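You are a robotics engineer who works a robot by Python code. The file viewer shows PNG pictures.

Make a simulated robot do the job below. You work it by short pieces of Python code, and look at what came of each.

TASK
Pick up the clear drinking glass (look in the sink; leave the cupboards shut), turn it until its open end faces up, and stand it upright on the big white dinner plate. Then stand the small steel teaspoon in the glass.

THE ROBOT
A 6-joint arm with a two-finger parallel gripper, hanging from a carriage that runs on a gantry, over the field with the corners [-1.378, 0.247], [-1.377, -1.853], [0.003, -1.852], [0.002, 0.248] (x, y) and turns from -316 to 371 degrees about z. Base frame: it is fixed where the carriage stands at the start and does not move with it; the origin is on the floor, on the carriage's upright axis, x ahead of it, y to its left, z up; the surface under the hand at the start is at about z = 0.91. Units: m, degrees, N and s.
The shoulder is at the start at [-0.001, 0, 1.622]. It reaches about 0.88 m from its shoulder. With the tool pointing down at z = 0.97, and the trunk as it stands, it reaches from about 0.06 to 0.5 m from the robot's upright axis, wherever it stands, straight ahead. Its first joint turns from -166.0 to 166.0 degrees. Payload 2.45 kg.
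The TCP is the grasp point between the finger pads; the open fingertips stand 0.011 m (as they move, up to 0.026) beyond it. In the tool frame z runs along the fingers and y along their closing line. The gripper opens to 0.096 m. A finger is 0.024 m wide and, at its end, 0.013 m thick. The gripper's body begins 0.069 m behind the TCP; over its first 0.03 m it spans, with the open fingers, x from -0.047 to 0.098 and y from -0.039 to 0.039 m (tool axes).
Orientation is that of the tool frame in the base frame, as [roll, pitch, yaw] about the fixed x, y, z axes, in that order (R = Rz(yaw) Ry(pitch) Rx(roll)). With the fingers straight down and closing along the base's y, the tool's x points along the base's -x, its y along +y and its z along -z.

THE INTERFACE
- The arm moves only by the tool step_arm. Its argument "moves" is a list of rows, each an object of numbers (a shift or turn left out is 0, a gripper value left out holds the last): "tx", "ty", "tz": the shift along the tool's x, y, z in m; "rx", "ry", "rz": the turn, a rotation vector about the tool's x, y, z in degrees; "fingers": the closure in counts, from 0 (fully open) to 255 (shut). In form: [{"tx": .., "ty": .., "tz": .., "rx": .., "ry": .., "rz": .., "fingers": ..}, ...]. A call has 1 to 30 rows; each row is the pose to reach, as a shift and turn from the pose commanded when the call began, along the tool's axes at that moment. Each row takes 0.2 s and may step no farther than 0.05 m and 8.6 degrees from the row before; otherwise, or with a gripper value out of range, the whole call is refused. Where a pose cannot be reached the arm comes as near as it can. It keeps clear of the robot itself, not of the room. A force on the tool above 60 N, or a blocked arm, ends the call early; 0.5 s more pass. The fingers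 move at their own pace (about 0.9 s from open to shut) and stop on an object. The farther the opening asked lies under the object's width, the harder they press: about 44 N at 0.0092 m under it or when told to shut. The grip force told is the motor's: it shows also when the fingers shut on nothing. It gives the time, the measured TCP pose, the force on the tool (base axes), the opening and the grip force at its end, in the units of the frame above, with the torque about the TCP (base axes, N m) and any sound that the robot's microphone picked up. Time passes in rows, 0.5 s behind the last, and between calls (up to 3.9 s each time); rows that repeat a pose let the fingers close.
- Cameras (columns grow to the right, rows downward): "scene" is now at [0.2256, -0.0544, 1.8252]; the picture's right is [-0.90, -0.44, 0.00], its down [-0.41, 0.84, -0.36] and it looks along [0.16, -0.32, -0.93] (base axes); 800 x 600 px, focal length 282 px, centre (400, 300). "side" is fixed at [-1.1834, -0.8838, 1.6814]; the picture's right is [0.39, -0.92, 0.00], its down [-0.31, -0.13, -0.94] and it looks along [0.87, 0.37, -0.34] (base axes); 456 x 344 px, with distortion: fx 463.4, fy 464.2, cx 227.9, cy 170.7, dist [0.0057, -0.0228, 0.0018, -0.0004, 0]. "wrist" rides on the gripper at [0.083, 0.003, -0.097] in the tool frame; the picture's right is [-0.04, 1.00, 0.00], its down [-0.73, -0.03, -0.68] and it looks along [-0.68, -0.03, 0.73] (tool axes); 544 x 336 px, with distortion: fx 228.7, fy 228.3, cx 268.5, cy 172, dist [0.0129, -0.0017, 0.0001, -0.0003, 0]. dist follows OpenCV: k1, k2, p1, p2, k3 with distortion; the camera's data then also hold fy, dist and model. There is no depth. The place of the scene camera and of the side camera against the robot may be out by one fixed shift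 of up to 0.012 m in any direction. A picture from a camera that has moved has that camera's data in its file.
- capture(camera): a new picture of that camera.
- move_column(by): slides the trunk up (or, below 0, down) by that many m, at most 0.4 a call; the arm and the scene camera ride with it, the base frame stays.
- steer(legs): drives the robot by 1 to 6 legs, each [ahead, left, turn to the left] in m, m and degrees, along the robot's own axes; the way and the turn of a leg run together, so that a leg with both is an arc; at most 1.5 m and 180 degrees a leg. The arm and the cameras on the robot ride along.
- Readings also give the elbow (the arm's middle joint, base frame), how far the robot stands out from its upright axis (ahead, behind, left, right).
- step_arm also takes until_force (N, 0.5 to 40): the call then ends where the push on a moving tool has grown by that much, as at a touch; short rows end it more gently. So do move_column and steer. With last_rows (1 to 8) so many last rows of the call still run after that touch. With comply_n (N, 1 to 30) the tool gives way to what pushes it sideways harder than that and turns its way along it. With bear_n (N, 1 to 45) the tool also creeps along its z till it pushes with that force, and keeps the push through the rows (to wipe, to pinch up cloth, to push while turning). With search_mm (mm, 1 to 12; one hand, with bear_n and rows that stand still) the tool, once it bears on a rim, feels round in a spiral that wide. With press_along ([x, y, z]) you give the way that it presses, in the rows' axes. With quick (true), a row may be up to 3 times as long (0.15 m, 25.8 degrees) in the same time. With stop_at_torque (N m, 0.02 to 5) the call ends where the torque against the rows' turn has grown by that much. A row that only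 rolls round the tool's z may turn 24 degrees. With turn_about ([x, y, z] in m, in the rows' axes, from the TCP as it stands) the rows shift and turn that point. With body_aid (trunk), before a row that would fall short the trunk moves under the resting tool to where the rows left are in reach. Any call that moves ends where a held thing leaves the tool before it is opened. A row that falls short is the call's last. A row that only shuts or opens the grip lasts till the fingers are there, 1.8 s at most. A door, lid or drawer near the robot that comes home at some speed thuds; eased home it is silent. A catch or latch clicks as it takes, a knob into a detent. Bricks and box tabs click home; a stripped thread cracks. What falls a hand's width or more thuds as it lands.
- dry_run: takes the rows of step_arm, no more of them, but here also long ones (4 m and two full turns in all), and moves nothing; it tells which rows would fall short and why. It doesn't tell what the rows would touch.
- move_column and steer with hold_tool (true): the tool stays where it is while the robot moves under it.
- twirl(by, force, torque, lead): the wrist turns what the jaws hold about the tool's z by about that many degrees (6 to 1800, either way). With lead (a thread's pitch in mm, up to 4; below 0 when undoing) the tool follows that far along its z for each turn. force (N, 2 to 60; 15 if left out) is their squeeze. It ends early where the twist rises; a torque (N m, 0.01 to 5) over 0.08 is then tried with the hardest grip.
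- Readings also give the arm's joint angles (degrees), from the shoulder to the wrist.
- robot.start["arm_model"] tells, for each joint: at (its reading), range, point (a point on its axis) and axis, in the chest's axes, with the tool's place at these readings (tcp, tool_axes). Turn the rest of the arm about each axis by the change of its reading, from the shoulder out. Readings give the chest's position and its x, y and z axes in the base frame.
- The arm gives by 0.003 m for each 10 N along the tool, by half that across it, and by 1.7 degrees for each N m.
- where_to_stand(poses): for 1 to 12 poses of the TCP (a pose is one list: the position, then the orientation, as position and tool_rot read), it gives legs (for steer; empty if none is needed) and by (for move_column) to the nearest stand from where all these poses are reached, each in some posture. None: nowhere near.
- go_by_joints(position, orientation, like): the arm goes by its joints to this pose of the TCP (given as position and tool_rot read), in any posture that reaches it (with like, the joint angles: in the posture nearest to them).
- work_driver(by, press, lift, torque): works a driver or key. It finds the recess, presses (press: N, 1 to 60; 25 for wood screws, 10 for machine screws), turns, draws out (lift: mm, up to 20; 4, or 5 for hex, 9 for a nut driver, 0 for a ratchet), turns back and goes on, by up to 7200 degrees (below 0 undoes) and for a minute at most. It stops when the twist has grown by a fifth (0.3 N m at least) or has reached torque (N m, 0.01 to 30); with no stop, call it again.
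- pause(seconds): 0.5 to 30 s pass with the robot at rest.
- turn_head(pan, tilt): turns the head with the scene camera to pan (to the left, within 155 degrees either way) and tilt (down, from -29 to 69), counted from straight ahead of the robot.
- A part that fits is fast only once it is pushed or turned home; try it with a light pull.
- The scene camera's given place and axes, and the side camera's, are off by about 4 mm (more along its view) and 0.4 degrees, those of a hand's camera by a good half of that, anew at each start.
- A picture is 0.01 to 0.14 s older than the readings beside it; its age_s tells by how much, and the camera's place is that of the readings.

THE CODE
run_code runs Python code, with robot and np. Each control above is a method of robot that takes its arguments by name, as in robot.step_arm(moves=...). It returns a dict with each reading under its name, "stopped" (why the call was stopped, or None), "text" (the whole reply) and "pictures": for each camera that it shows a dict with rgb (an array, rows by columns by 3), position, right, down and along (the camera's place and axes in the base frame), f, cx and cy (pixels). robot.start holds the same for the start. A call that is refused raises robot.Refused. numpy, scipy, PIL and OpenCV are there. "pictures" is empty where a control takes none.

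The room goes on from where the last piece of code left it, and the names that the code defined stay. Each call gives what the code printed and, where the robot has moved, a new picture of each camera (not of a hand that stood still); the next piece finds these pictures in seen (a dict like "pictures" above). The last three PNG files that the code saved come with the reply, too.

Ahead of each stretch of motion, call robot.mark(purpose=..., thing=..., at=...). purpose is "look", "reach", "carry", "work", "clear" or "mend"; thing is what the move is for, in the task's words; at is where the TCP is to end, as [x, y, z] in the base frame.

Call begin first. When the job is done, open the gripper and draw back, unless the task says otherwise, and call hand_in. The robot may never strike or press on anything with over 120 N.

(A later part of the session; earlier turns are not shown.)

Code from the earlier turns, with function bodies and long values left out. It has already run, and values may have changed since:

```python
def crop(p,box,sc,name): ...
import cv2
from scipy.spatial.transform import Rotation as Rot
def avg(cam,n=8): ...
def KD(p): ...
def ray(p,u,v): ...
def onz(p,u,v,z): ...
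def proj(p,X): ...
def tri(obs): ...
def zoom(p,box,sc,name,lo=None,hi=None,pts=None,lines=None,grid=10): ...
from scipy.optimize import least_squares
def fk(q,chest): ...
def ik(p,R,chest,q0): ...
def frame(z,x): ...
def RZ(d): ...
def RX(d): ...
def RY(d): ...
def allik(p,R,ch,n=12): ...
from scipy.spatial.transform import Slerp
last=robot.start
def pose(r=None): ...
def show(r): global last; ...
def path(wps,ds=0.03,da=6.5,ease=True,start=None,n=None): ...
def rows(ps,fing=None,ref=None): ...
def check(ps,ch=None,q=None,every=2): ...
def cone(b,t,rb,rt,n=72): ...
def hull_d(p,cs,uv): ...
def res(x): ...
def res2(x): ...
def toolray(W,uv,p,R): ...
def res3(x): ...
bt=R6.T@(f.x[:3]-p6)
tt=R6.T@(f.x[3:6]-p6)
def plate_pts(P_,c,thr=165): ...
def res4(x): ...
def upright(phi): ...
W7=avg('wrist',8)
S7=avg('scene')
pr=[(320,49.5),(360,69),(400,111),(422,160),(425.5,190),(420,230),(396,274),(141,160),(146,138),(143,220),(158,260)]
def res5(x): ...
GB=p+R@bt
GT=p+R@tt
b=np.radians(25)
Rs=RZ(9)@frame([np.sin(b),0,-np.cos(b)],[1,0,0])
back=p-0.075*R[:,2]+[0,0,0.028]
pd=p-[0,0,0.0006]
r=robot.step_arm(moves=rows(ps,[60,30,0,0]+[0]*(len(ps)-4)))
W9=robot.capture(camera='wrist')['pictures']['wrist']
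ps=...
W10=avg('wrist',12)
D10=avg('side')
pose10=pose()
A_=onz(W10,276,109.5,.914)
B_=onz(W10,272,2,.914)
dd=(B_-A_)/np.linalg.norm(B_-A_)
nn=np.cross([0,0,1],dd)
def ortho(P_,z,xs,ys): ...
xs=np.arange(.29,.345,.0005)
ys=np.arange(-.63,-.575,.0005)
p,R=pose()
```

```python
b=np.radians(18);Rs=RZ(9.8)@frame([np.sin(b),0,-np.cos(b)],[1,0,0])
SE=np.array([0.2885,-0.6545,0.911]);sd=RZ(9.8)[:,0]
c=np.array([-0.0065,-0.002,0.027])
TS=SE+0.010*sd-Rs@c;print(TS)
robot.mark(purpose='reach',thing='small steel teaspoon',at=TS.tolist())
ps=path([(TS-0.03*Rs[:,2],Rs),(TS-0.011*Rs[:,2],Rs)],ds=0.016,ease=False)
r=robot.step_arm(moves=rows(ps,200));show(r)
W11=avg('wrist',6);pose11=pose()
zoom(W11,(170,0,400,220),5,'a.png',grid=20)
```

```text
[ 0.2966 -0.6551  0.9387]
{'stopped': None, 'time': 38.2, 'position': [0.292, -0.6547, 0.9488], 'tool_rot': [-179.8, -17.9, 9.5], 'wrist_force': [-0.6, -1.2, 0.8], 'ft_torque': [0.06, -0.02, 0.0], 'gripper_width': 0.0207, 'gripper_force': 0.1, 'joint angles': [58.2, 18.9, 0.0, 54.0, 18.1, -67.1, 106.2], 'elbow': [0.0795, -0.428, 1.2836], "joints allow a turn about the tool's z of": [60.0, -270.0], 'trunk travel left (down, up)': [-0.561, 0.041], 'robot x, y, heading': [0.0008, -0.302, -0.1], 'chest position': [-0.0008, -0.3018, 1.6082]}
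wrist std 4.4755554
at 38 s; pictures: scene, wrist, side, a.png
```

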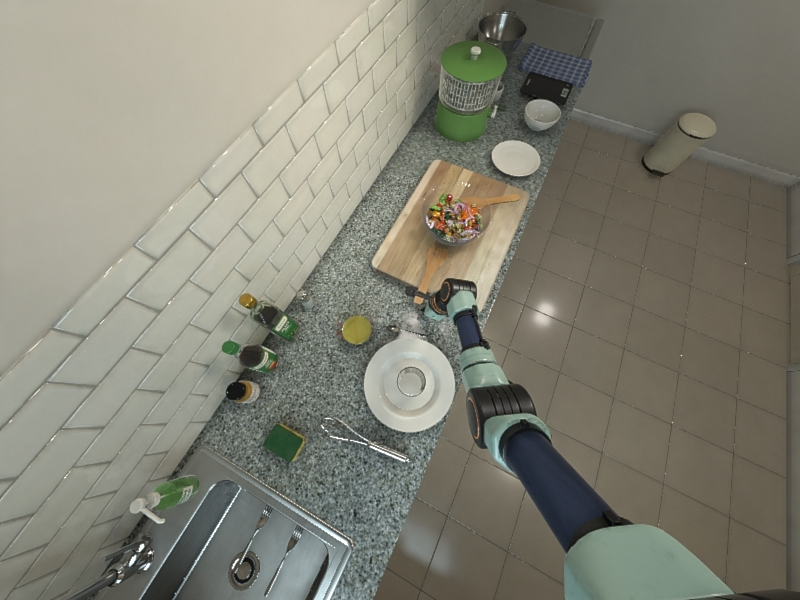

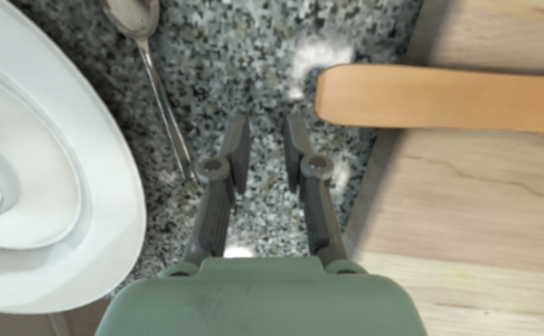

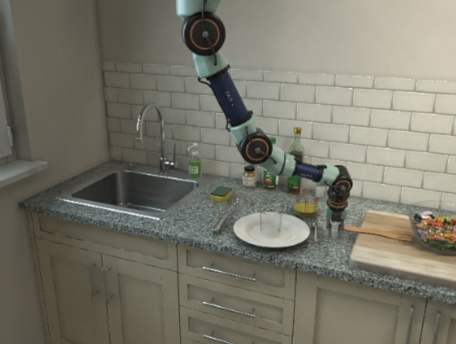

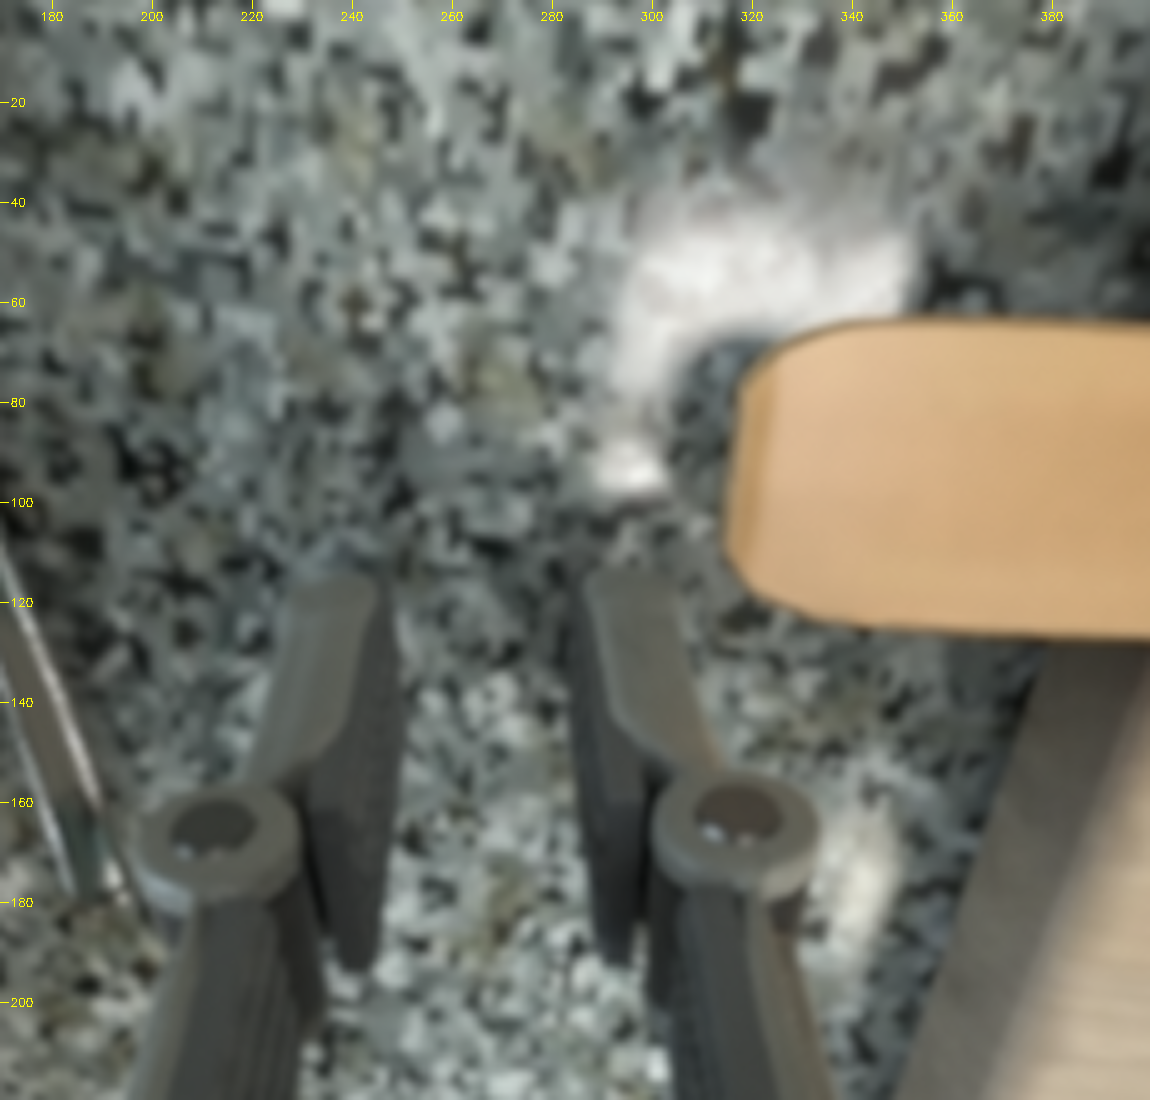

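```python
print(last['text'])
W12=avg('wrist',10);S12=avg('scene');D12=avg('side')
print('diff',np.abs(W12['f32']-W11['f32']).mean())
zoom(W12,(60,0,260,210),5,'a.png',grid=10)
zoom(S12,(335,290,445,400),9,'b.png')
zoom(D12,(270,190,370,260),10,'c.png')
```

```text
time: 38.2
position: [0.292, -0.6547, 0.9488]
tool_rot: [-179.8, -17.9, 9.5]
wrist_force: [-0.6, -1.2, 0.8]
ft_torque: [0.06, -0.02, 0.0]
gripper_width: 0.0207
gripper_force: 0.1
joint angles: [58.2, 18.9, 0.0, 54.0, 18.1, -67.1, 106.2]
elbow: [0.0795, -0.428, 1.2836]
joints allow a turn about the tool's z of: [60.0, -270.0]
trunk travel left (down, up): [-0.561, 0.041]
robot x, y, heading: [0.0008, -0.302, -0.1]
stands out: [0.363, 0.095, 0.095, 0.416]
chest position: [-0.0008, -0.3018, 1.6082]
chest axes: [[1.0, 0.0029, 0.0], [-0.0029, 1.0, 0.0], [0.0, 0.0, 1.0]]
head pan, tilt: [-63.7, 68.8]
wrist std 4.449691
scene std 0.7090467
side std 0.6956849
diff 1.8747294
at 38 s; pictures: a.png, b.png, c.png
```

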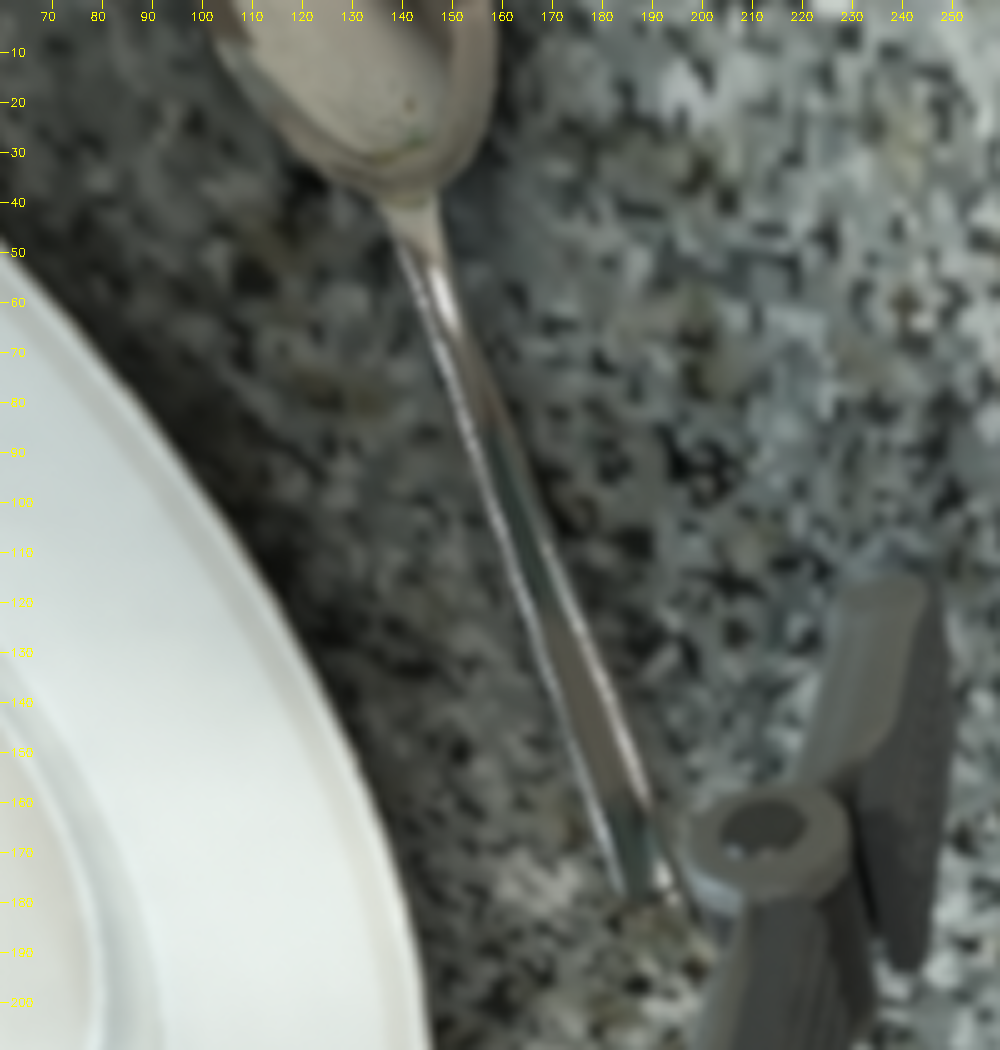

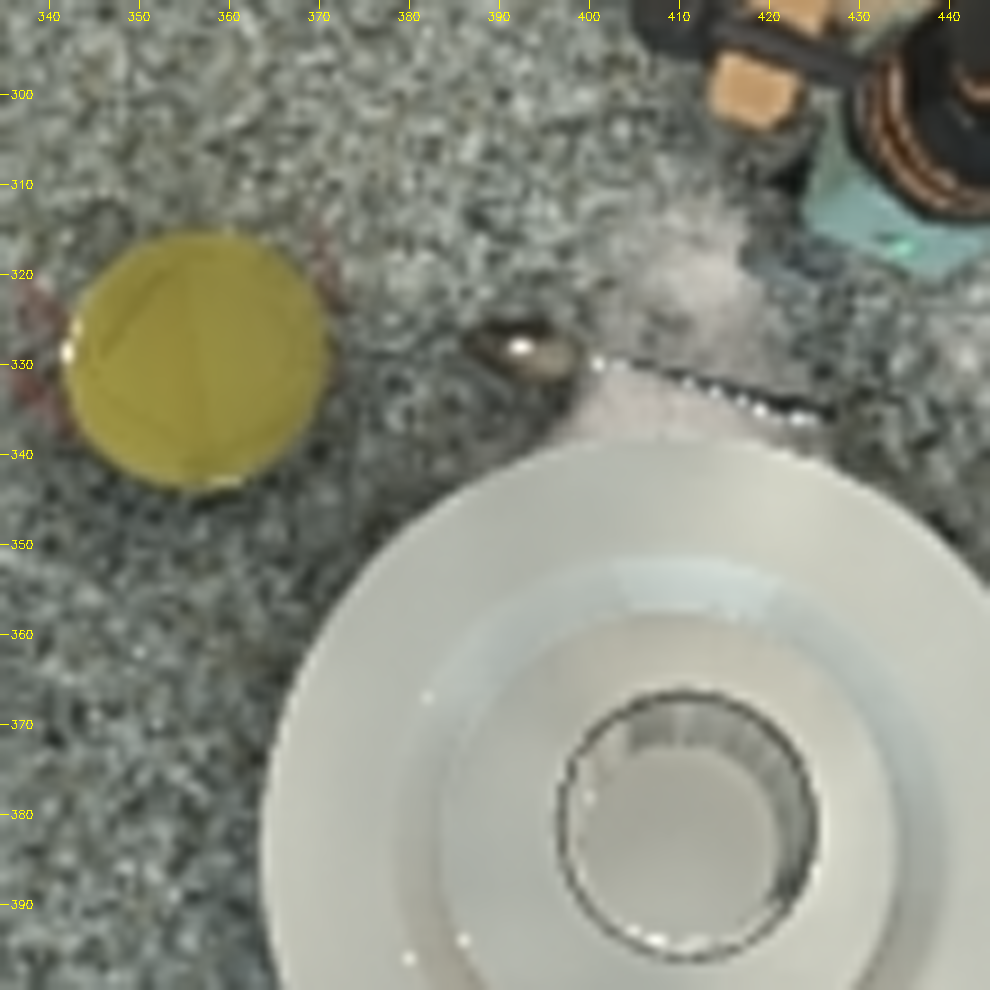

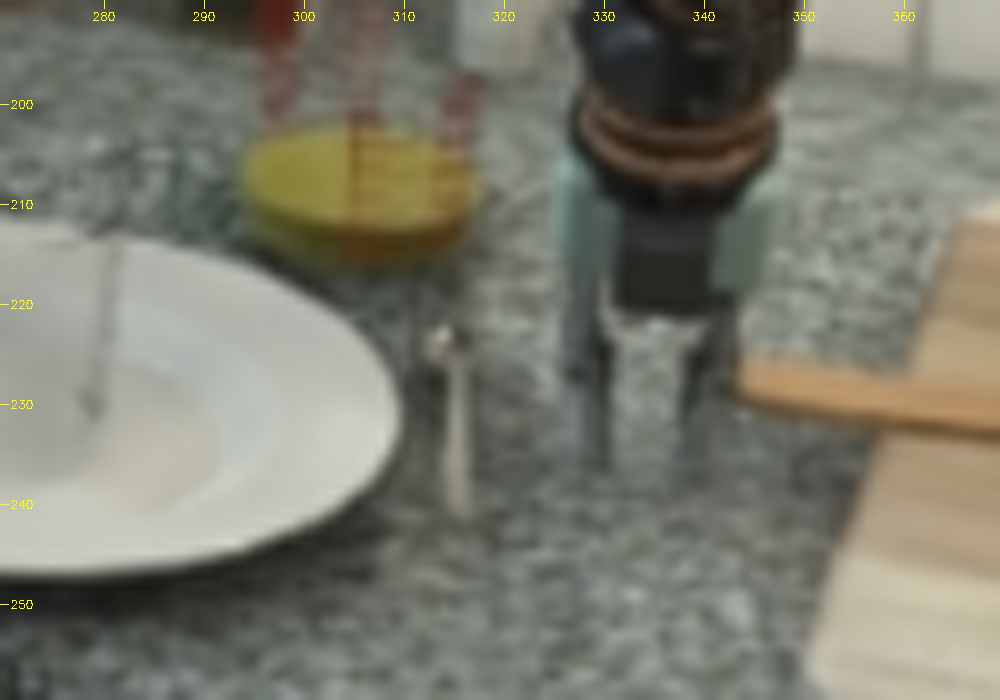

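```python
E=onz(W12,190,181.5,.9137);M=onz(W12,176,135,.9165);N=onz(W12,141.5,39,.926)
print(E,M,N,np.linalg.norm(N-E),np.degrees(np.arctan2(*(N-E)[1::-1])),np.degrees(np.arctan2(*(M-E)[1::-1])))
print('scene',onz(S12,427.5,336,.914),onz(S12,386,327.3,.924),'before',onz(S7,426.5,316.5,.914),onz(S7,386,304.5,.924))
rimp=np.array([onz(W12,*q,.938) for q in [(60,47),(90,82),(115,120),(135,160),(145.5,205)]]);print(rimp)
hd=np.degrees(np.arctan2(*(N-E)[1::-1]));sd=RZ(hd)[:,0];sn=RZ(hd)[:,1]
print([(round((q-E)@sd,4),round((q-E)@sn,4)) for q in rimp])
def res6(x):
    cs=cone(x[:3],x[:3]+[0,0,1e-4],x[3],x[3]);return np.r_[hull_d(W7,cs,pr),hull_d(W12,cs,[(60,47),(90,82),(115,120),(135,160),(145.5,205)]),hull_d(W9,cs,[(143.5,135),(404,128),(272,9.5)])]
f=least_squares(res6,[.24,-.44,.935,.135],diff_step=1e-3);print('plate',f.x,f.fun.round(1));PC=f.x
print('lateral room',(PC[:3]-E)@sn-PC[3],'at s',(PC[:3]-E)@sd)
```

```text
[ 0.2543 -0.5988  0.9137] [ 0.2905 -0.5908  0.9165] [ 0.3449 -0.5784  0.926 ] 0.0937698171881885 12.669250134327772 12.419054407348513
scene [ 0.2449 -0.596   0.914 ] [ 0.3774 -0.5597  0.924 ] before [ 0.2752 -0.6545  0.914 ] [ 0.4136 -0.6292  0.924 ]
[[ 0.3356 -0.5438  0.938 ]
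 [ 0.3208 -0.5553  0.938 ]
 [ 0.3019 -0.5653  0.938 ]
 [ 0.2784 -0.5736  0.938 ]
 [ 0.2459 -0.5769  0.938 ]]
[(np.float64(0.0914), np.float64(0.0358)), (np.float64(0.0745), np.float64(0.0279)), (np.float64(0.0539), np.float64(0.0223)), (np.float64(0.0291), np.float64(0.0192)), (np.float64(-0.0033), np.float64(0.0232))]
plate [ 0.2454 -0.44    0.9353  0.1358] [-1.2  0.2  2.   0.4 -0.2 -1.1 -0.   0.  -1.1  0.5 -1.  -0.1 -0.4  0.3
 -0.2  0.5  2.  -0.  -0.3]
lateral room 0.02106052399948488 at s 0.026167567664444617
at 38 s; pictures: none, as the robot has not moved
```

```python
p,R=pose()
for nm,uv,xx in [('tip in',(247,114.5),.016),('tip out',(227.5,119),.016),('up in',(239,148),.016),('up out',(219.5,155),.016),('kn c',(212,166),.018),('kn out',(195.5,169),.018),('kn low',(212,156.5),.018),('R tip in',(284.5,113.5),.016),('R kn c',(317,163),.018)]:
    o,d=toolray(W12,uv,p,R);print(nm,o+d*(xx-o[0])/d[0])
# brightness across the gap in both views, in the spoon's frame
for P_,nm in ((S12,'scene'),(W12,'wrist')):
    g=P_['f32'].mean(2).astype(np.float32)
    ts=np.arange(-.012,.05,.002);vals=[]
    for t in ts:
        X=np.array([E+s_*sd+t*sn for s_ in np.arange(.008,.036,.002)]);X[:,2]=.9155
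        uv=proj(P_,X).astype(np.float32);vals.append(cv2.remap(g,uv[None,:,0],uv[None,:,1],cv2.INTER_CUBIC).mean())
    print(nm,[(int(round(t*1000)),int(v)) for t,v in zip(ts,vals)]);o=P_['position'];print(' cam lateral',(o-E)@sn,'height',o[2]-.9155)
```

```text
tip in [ 0.016  -0.0125  0.0268]
tip out [ 0.016  -0.0237  0.0222]
up in [ 0.016  -0.0142 -0.0067]
up out [ 0.016  -0.0231 -0.0118]
kn c [ 0.018  -0.0245 -0.022 ]
kn out [ 0.018  -0.0314 -0.0237]
kn low [ 0.018  -0.0257 -0.0153]
R tip in [0.016  0.01   0.0264]
R kn c [ 0.018   0.0215 -0.0221]
scene [(-12, 126), (-10, 131), (-8, 133), (-6, 135), (-4, 135), (-2, 136), (0, 120), (2, 84), (4, 68), (6, 100), (8, 147), (10, 169), (12, 168), (14, 163), (16, 162), (18, 165), (20, 177), (22, 195), (24, 203), (26, 199), (28, 198), (30, 198), (32, 198), (34, 198), (36, 198), (38, 199), (40, 199), (42, 199), (44, 199), (46, 199), (48, 199)]
 cam lateral 0.2424674979368061 height 0.8944000000000001
wrist [(-12, 90), (-10, 82), (-8, 83), (-6, 73), (-4, 112), (-2, 90), (0, 71), (2, 76), (4, 120), (6, 77), (8, 77), (10, 92), (12, 92), (14, 87), (16, 99), (18, 96), (20, 78), (22, 68), (24, 65), (26, 67), (28, 65), (30, 57), (32, 46), (34, 45), (36, 166), (38, 220), (40, 213), (42, 221), (44, 229), (46, 230), (48, 231)]
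 cam lateral -0.06873041511101073 height 0.15210000000000012
at 38 s; pictures: none, as the robot has not moved
```

```python
b=np.radians(18);Rs=RZ(hd)@frame([np.sin(b),0,-np.cos(b)],[1,0,0])
c=np.array([-0.0065,-0.0015,0.027])
SE=np.r_[E[:2],0.911]
TS=SE+0.008*sd-0.0035*sn-Rs@c;print(TS)
robot.mark(purpose='mend',thing='small steel teaspoon',at=TS.tolist())
p,R=pose()
H=TS-0.016*Rs[:,2]
ps=path([((p+H)/2+[0,0,.005],Slerp([0,1],Rot.from_matrix([R,Rs]))(.5).as_matrix()),(H,Rs)],ds=0.018)
r=robot.step_arm(moves=rows(ps));show(r)
W13=avg('wrist',8);pose13=pose()
zoom(W13,(170,0,400,220),5,'a.png',grid=10)
```

```text
[ 0.261  -0.6024  0.9387]
{'stopped': None, 'time': 39.8, 'position': [0.2573, -0.6032, 0.9537], 'tool_rot': [179.7, -17.9, 12.8], 'wrist_force': [0.0, -0.4, 0.4], 'ft_torque': [0.03, -0.06, -0.03], 'gripper_width': 0.0207, 'gripper_force': 0.1, 'joint angles': [58.8, 6.8, 0.0, 71.8, 17.6, -73.2, 104.2], 'elbow': [0.0396, -0.3673, 1.259], "joints allow a turn about the tool's z of": [60.0, -270.0], 'trunk travel left (down, up)': [-0.561, 0.041], 'robot x, y, heading': [0.0008, -0.302, -0.1], 'chest position': [-0.0008, -0.3018, 1.6082]}
wrist std 6.4201646
at 40 s; pictures: scene, wrist, side, a.png
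```

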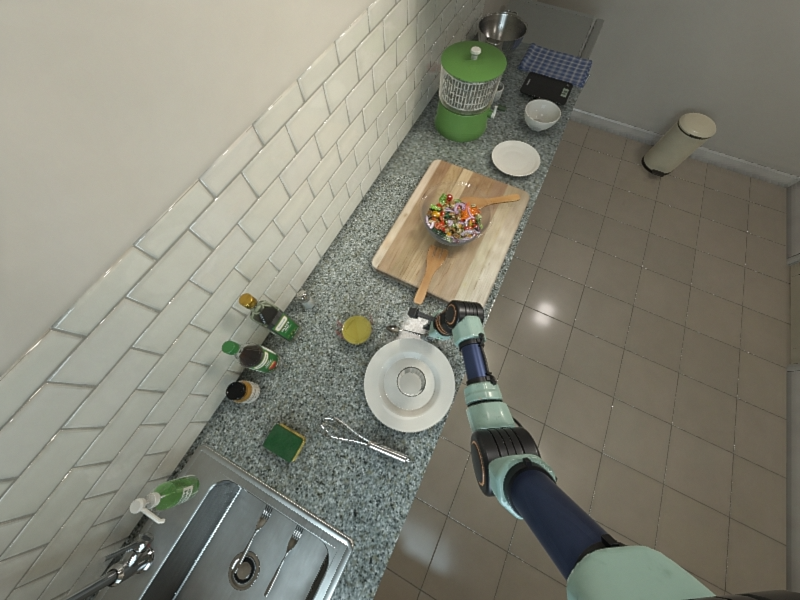

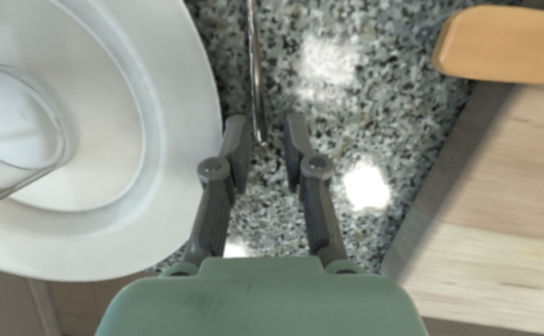

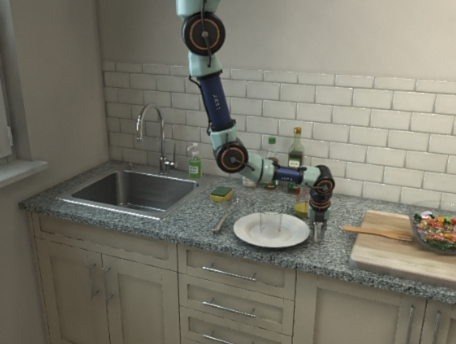

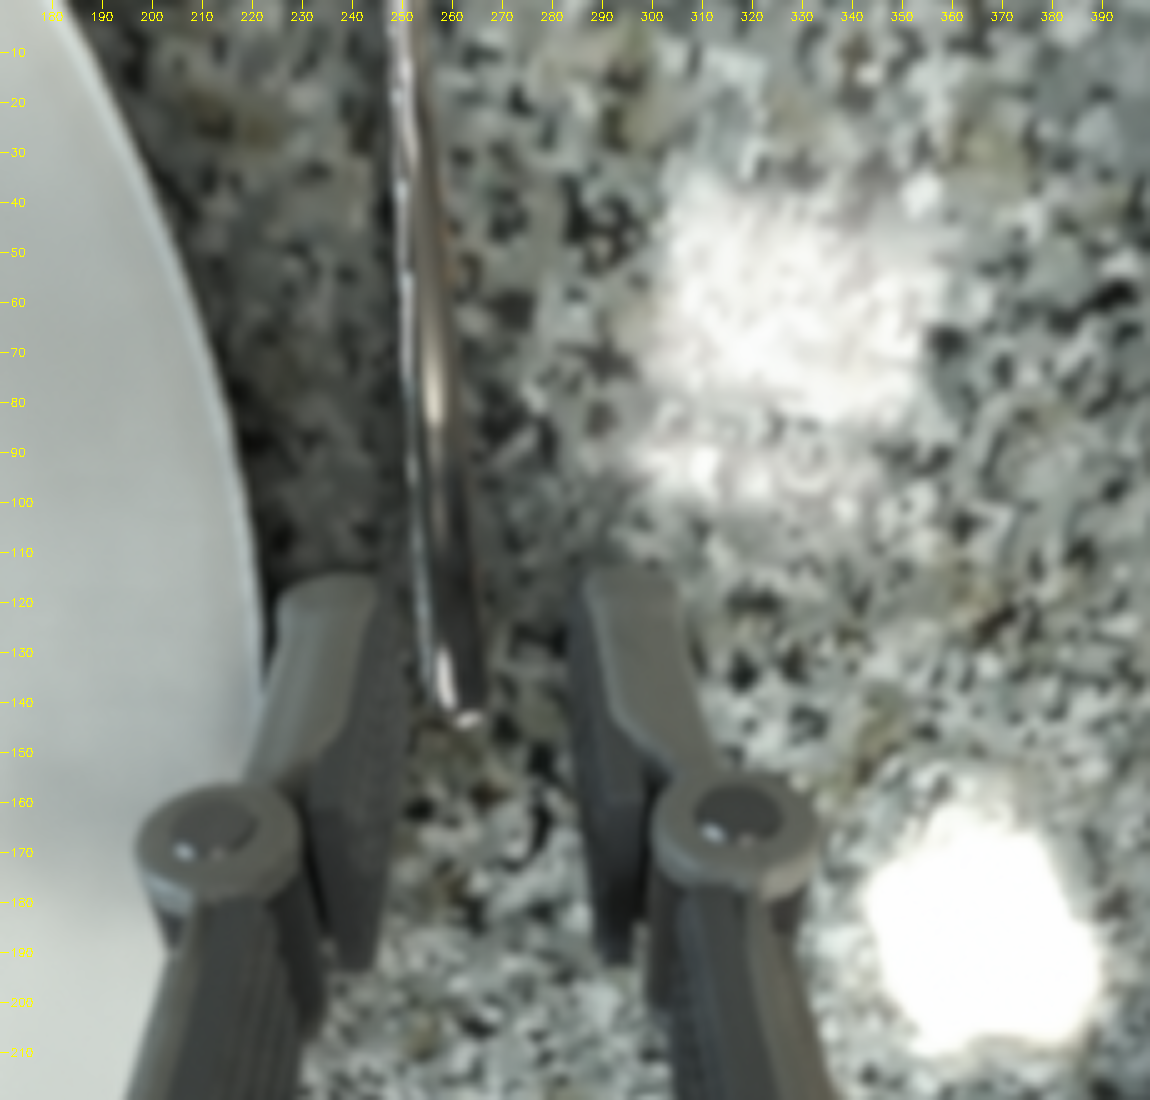

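```python
p,R=pose()
for uv,z in [((261,145),.9137),((252.3,110),.916),((265.5,110),.916),((222,125),.935),((218,95),.935)]:
    print(uv,R.T@(onz(W13,*uv,z)-p))
print(tri([(W12,190,181.5),(W13,261,145)]))
robot.mark(purpose='reach',thing='small steel teaspoon',at=TS.tolist())
mv=[{'tz':float(t)} for t in np.r_[.005,.009,.012,np.arange(.0135,.027,.0012)]]
r=robot.step_arm(moves=mv,until_force=3);show(r)
W14=avg('wrist',8);pose14=pose()
zoom(W14,(170,0,400,220),5,'a.png',grid=10)
```

```text
(261, 145) [-0.0138 -0.0059  0.0375]
(252.3, 110) [ 0.0108 -0.0103  0.0431]
(265.5, 110) [ 0.0105 -0.0016  0.043 ]
(222, 125) [ 0.012  -0.0273  0.0234]
(218, 95) [ 0.0283 -0.0275  0.0286]
(array([ 0.2537, -0.5982,  0.9122]), [0.0003, 0.0003])
{'stopped': "stopped in row 8: the force on the tool changed by as much as was asked; the commanded pose now lies on the row's line, as far along as the tool got", 'time': 41.8, 'position': [0.2616, -0.6021, 0.9381], 'tool_rot': [179.8, -17.9, 12.8], 'wrist_force': [0.4, 0.9, 0.2], 'ft_torque': [0.04, 0.01, 0.01], 'gripper_width': 0.0207, 'gripper_force': 0.1, 'joint angles': [58.1, 8.0, 0.0, 67.4, 17.9, -70.1, 103.9], 'elbow': [0.0442, -0.3743, 1.2589], "joints allow a turn about the tool's z of": [60.0, -270.0], 'trunk travel left (down, up)': [-0.561, 0.041], 'robot x, y, heading': [0.0008, -0.302, -0.1], 'chest position': [-0.0008, -0.3018, 1.6082], 'stopped in row 8': "the force on the tool changed by as much as was asked; the commanded pose now lies on the row's line, as far along as the tool got"}
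wrist std 4.7599955
at 42 s; pictures: scene, wrist, side, a.png
```

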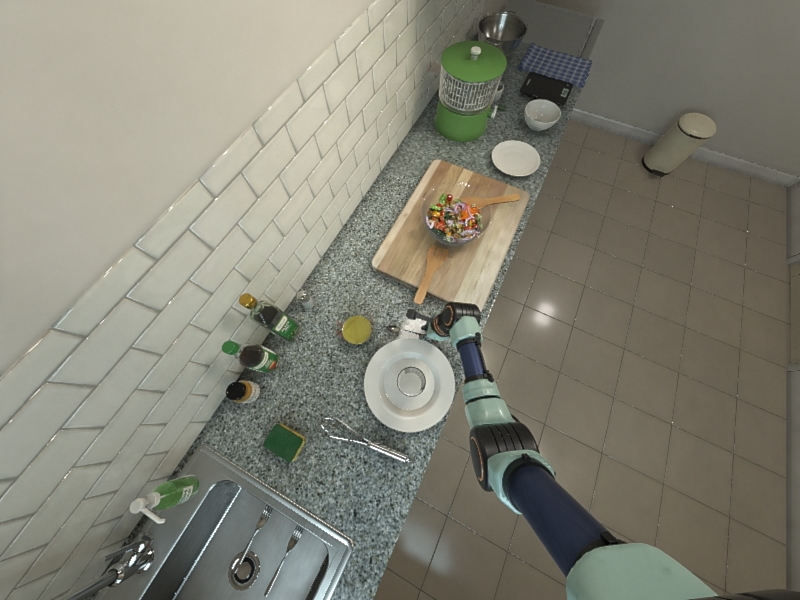

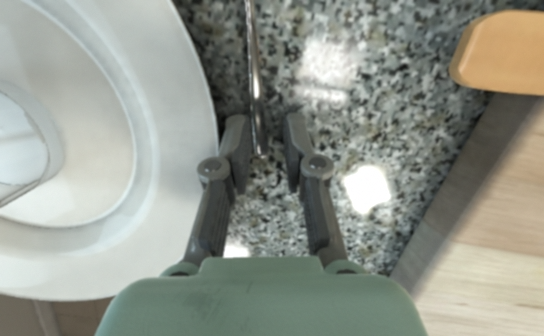

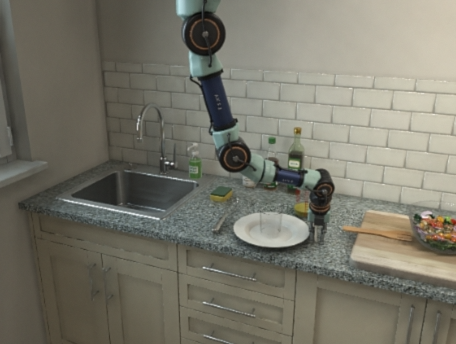

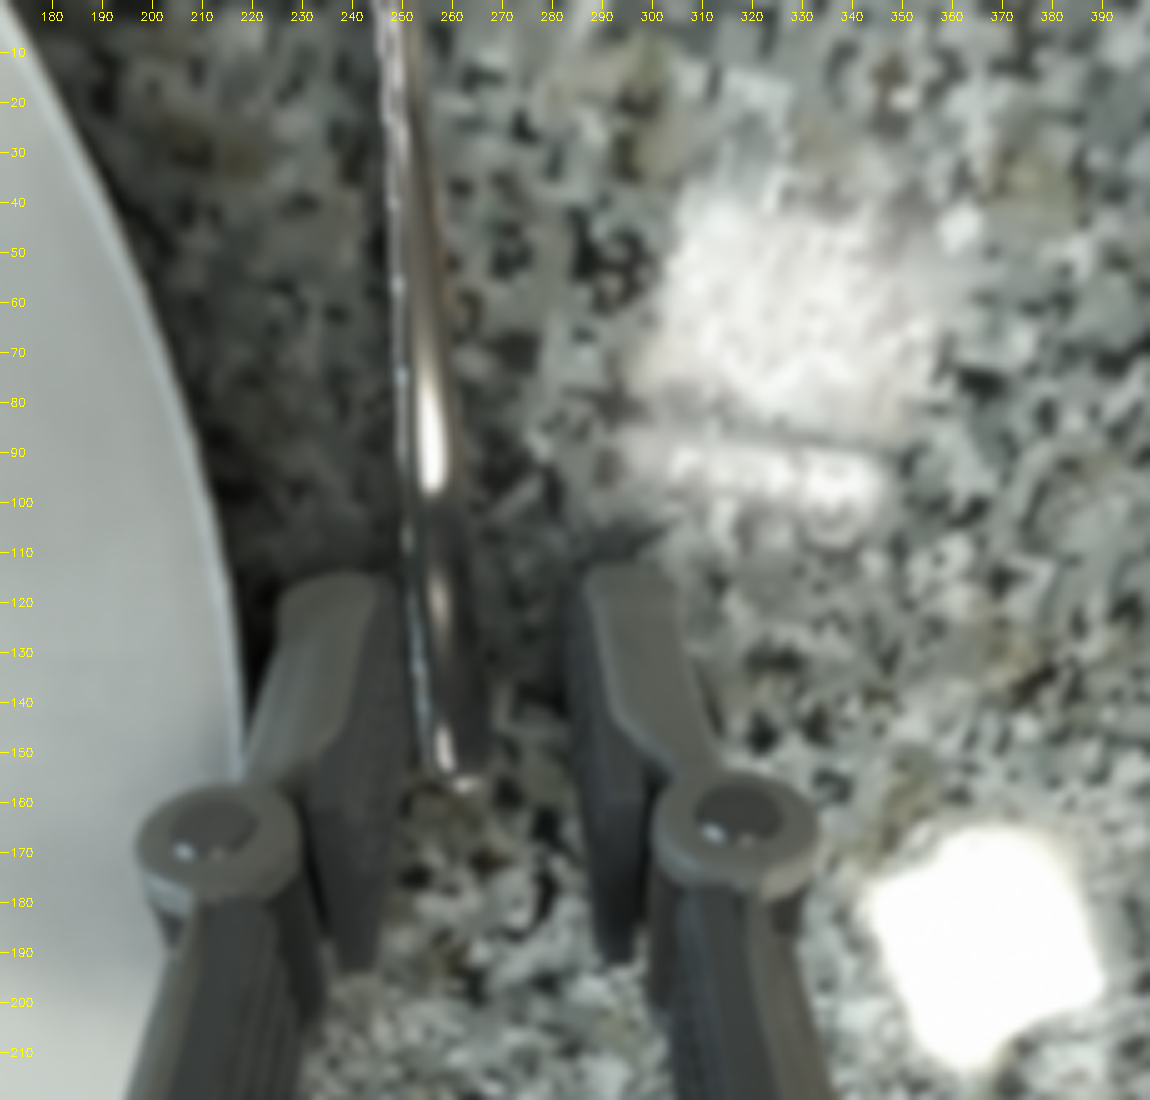

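```python
r=robot.step_arm(moves=[{'fingers':218,'tz':-0.0003},{'fingers':232,'tz':-0.0003},{'fingers':255,'tz':-0.0003}]);show(r)
W15=avg('wrist',8);pose15=pose()
zoom(W15,(170,0,400,220),4,'a.png',grid=10)
if 0.004<r['gripper_width']<0.012:
    robot.mark(purpose='carry',thing='small steel teaspoon',at=[0.243,-0.44,1.05])
    p,R=pose()
    ps=[(p+[0,0,z],R) for z in (.005,.018,.038,.062,.085)]
    show(robot.step_arm(moves=rows(ps)))
    W16=avg('wrist',8);S16=avg('scene');D16=avg('side');pose16=pose()
    zoom(W16,(170,0,400,220),4,'b.png',grid=10)
    zoom(S16,(365,280,475,400),8,'c.png')
```

```text
{'stopped': None, 'time': 43.1, 'position': [0.2617, -0.6032, 0.9412], 'tool_rot': [179.8, -17.9, 12.8], 'wrist_force': [0.0, 0.1, 2.9], 'mean force': [-0.77, 0.33, 2.85], 'ft_torque': [0.03, 0.0, 0.04], 'gripper_width': 0.0003, 'gripper_force': 37.9, 'joint angles': [58.1, 8.0, 0.0, 67.7, 17.8, -70.3, 104.0], 'elbow': [0.0442, -0.3743, 1.2589], "joints allow a turn about the tool's z of": [60.0, -270.0], 'trunk travel left (down, up)': [-0.561, 0.041], 'robot x, y, heading': [0.0008, -0.302, -0.1], 'chest position': [-0.0008, -0.3018, 1.6082]}
wrist std 3.1746602
at 43 s; pictures: scene, wrist, side, a.png
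```

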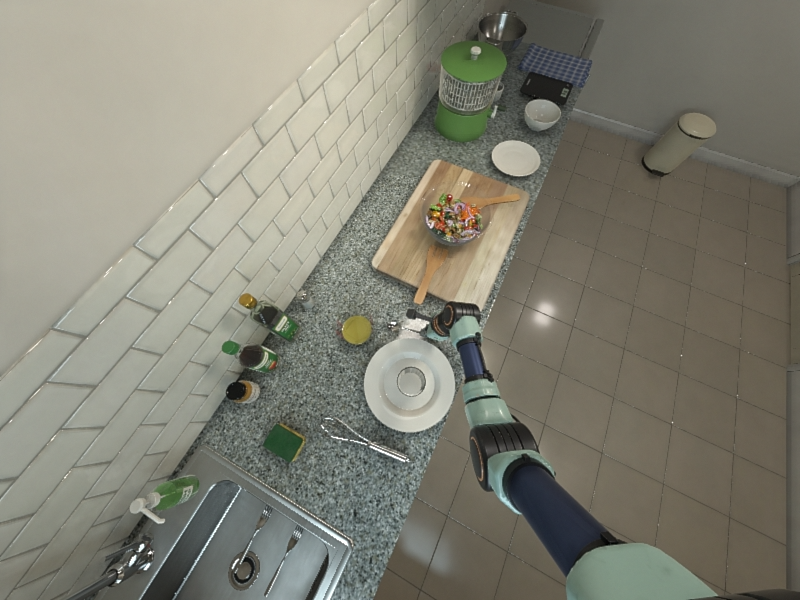

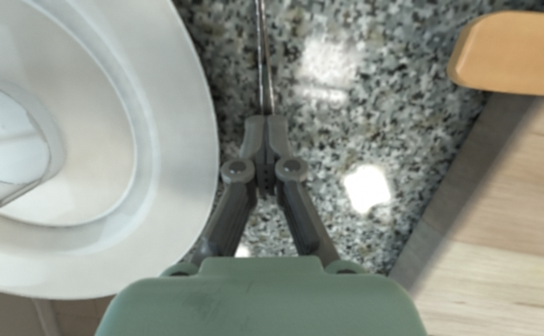

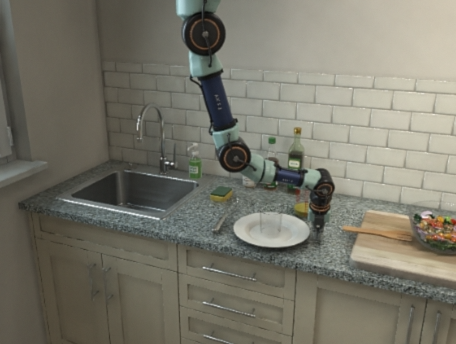

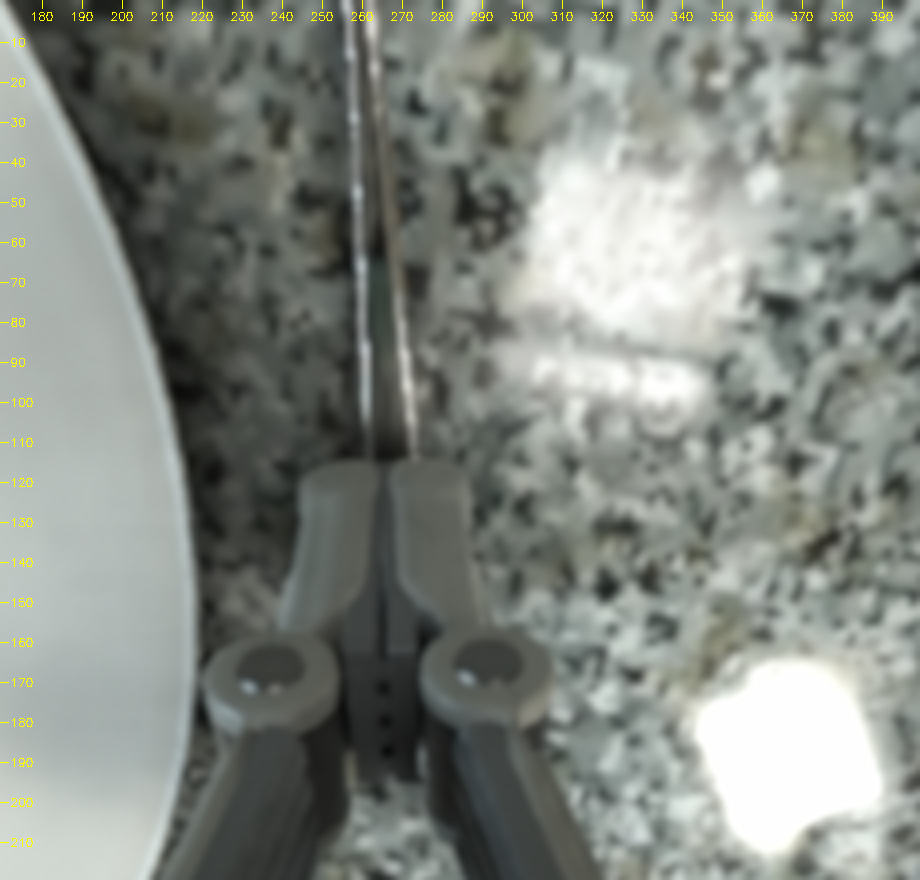

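```python
xs=np.arange(.285,.335,.0004);ys=np.arange(-.645,-.605,.0004)
hw=cv2.createHanningWindow((len(xs),len(ys)),cv2.CV_32F)
for z in (.906,.909,.912):
    print(z,np.round(cv2.phaseCorrelate(ortho(W12,z,xs,ys),ortho(W13,z,xs,ys),hw)[0],2))
A_=onz(W13,261,145,.9125);B_=onz(W13,250.5,2,.924);dd=B_-A_;dd[2]=0;dd/=np.linalg.norm(dd);nn=np.cross([0,0,1],dd);print('heading',np.degrees(np.arctan2(dd[1],dd[0])))
g12=W12['f32'].mean(2)
for v,u0 in [(175,188),(160,184),(150,181),(140,177.5),(130,174),(120,170),(110,166.5),(100,162),(90,158.5),(80,155),(70,151),(60,147.5),(50,144)]:
    o,d=ray(W12,u0,v);X=o+d*((A_-o)@nn)/(d@nn);print((u0,v),round((X-A_)@dd,4),X[2].round(4))
# how did camera and fingers move between open and shut?
a14=W14['f32'].mean(2).astype(np.float32);a15=W15['f32'].mean(2).astype(np.float32)
for nm,(u0,v0,u1,v1) in dict(right=(380,90,450,160),left=(200,10,242,80),rim=(20,170,150,290),wood=(440,5,540,100)).items():
    print(nm,np.round(cv2.phaseCorrelate(a14[v0:v1,u0:u1].copy(),a15[v0:v1,u0:u1].copy(),cv2.createHanningWindow((u1-u0,v1-v0),cv2.CV_32F))[0],2))
for W_,ps_,uvs in ((W10,pose10,[(201,165.5),(328.5,162)]),(W14,pose14,[(212,166),(317,163)]),(W15,pose15,[(237,167),(291.5,165.5)])):
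    out=[]
    for uv in uvs:
        o,d=toolray(W_,uv,*ps_);o=np.array([.083,.003,-.097]);out.append(o+d*(.018-o[0])/d[0])
    print(out)
zoom(W12,(120,30,220,200),6,'a.png')
zoom(W15,(215,80,315,200),8,'b.png',20,150)
```

```text
0.906 [ 3.97 -1.96]
0.909 [2.32 0.36]
0.912 [0.73 3.01]
heading 13.303070025161313
(188, 175) 0.0049 0.9122
(184, 160) 0.017 0.9119
(181, 150) 0.025 0.9122
(177.5, 140) 0.0328 0.9133
(174, 130) 0.0402 0.9143
(170, 120) 0.0474 0.916
(166.5, 110) 0.0541 0.9169
(162, 100) 0.0606 0.919
(158.5, 90) 0.0666 0.9198
(155, 80) 0.0723 0.9205
(151, 70) 0.0778 0.9218
(147.5, 60) 0.0831 0.9224
(144, 50) 0.0881 0.9231
right [-1.25 -0.43]
left [0.32 0.05]
rim [ 0.86 -0.57]
wood [-2.42  0.11]
[array([ 0.018 , -0.0291, -0.0208]), array([ 0.018 ,  0.0266, -0.0213])]
[array([ 0.018 , -0.0244, -0.0218]), array([ 0.018 ,  0.0213, -0.0219])]
[array([ 0.018 , -0.0132, -0.0231]), array([ 0.018 ,  0.0103, -0.0232])]
at 43 s; pictures: a.png, b.png
```

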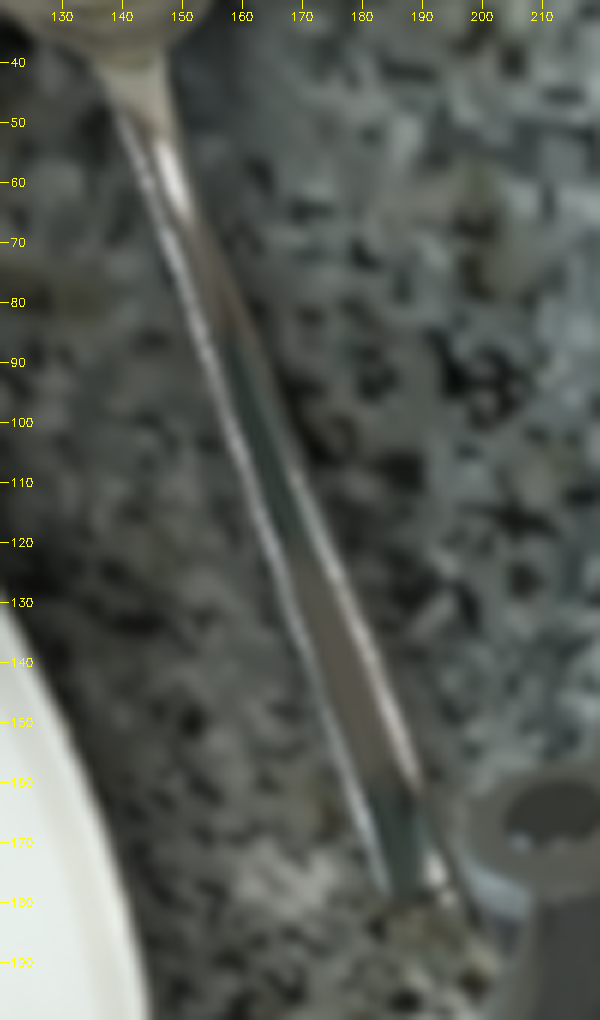

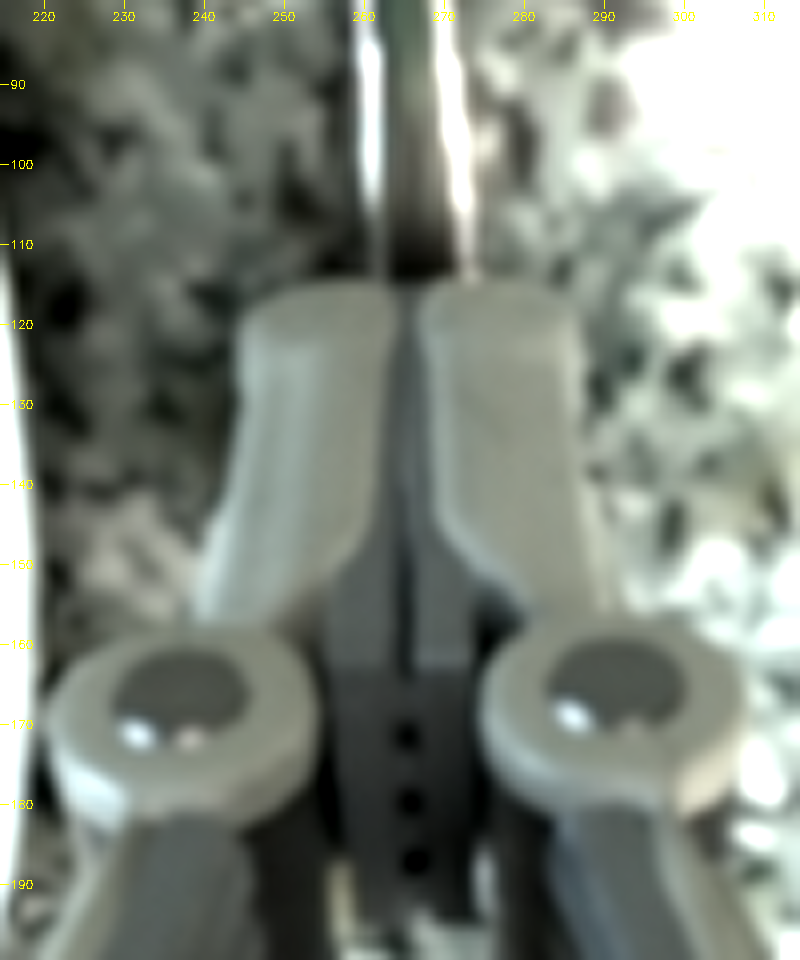

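```python
p,R=pose()
for uv,z in [((267,110),.9125),((264,60),.917),((259.5,2),.9225)]:
    print(uv,R.T@(onz(W15,*uv,z)-p))
fw=np.r_[R[:2,0],0];fw/=np.linalg.norm(fw);up=np.array([0,0,1.])
def wr(v,f=None):
    t=R.T@np.array(v);d=dict(tx=float(t[0]),ty=float(t[1]),tz=float(t[2]))
    if f is not None:d['fingers']=f
    return d
robot.mark(purpose='mend',thing='small steel teaspoon',at=(pose14[0]+0.037*fw).tolist())
r=robot.step_arm(moves=[wr(.004*up,255),wr(.007*up+.002*fw,200),wr(.008*up+.008*fw,200),wr(.008*up+.02*fw),wr(.007*up+.032*fw),wr(.004*up+.037*fw)]);show(r)
r=robot.step_arm(moves=[wr(-t*up) for t in np.arange(.0015,.012,.001)],until_force=3);show(r)
W17=avg('wrist',8);pose17=pose()
zoom(W17,(170,0,400,220),5,'a.png',grid=10)
```

```text
(267, 110) [ 0.0159 -0.0018  0.0353]
(264, 60) [ 0.0439 -0.0022  0.0396]
(259.5, 2) [ 0.0695 -0.0031  0.0421]
{'stopped': None, 'time': 44.8, 'position': [0.2981, -0.5928, 0.9432], 'tool_rot': [179.8, -17.8, 12.8], 'wrist_force': [-0.8, 1.1, -0.1], 'ft_torque': [0.01, 0.02, 0.02], 'gripper_width': 0.0208, 'gripper_force': 0.1, 'joint angles': [52.8, 10.1, 0.0, 65.5, 17.3, -68.8, 109.3], 'elbow': [0.058, -0.3805, 1.2641], "joints allow a turn about the tool's z of": [60.0, -280.0], 'trunk travel left (down, up)': [-0.561, 0.041], 'robot x, y, heading': [0.0008, -0.302, -0.1], 'chest position': [-0.0008, -0.3018, 1.6082]}
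{'stopped': "stopped in row 7: the force on the tool changed by as much as was asked; the commanded pose now lies on the row's line, as far along as the tool got", 'time': 46.6, 'position': [0.2992, -0.5959, 0.9381], 'tool_rot': [179.8, -17.8, 12.8], 'wrist_force': [0.5, 0.2, 1.0], 'ft_torque': [0.01, 0.0, 0.0], 'gripper_width': 0.0208, 'gripper_force': 0.0, 'joint angles': [52.9, 10.7, 0.0, 63.8, 17.5, -67.7, 108.8], 'elbow': [0.058, -0.3867, 1.2681], "joints allow a turn about the tool's z of": [60.0, -280.0], 'trunk travel left (down, up)': [-0.561, 0.041], 'robot x, y, heading': [0.0008, -0.302, -0.1], 'chest position': [-0.0008, -0.3018, 1.6082], 'stopped in row 7': "the force on the tool changed by as much as was asked; the commanded pose now lies on the row's line, as far along as the tool got"}
wrist std 5.7732964
at 47 s; pictures: scene, wrist, side, a.png
```

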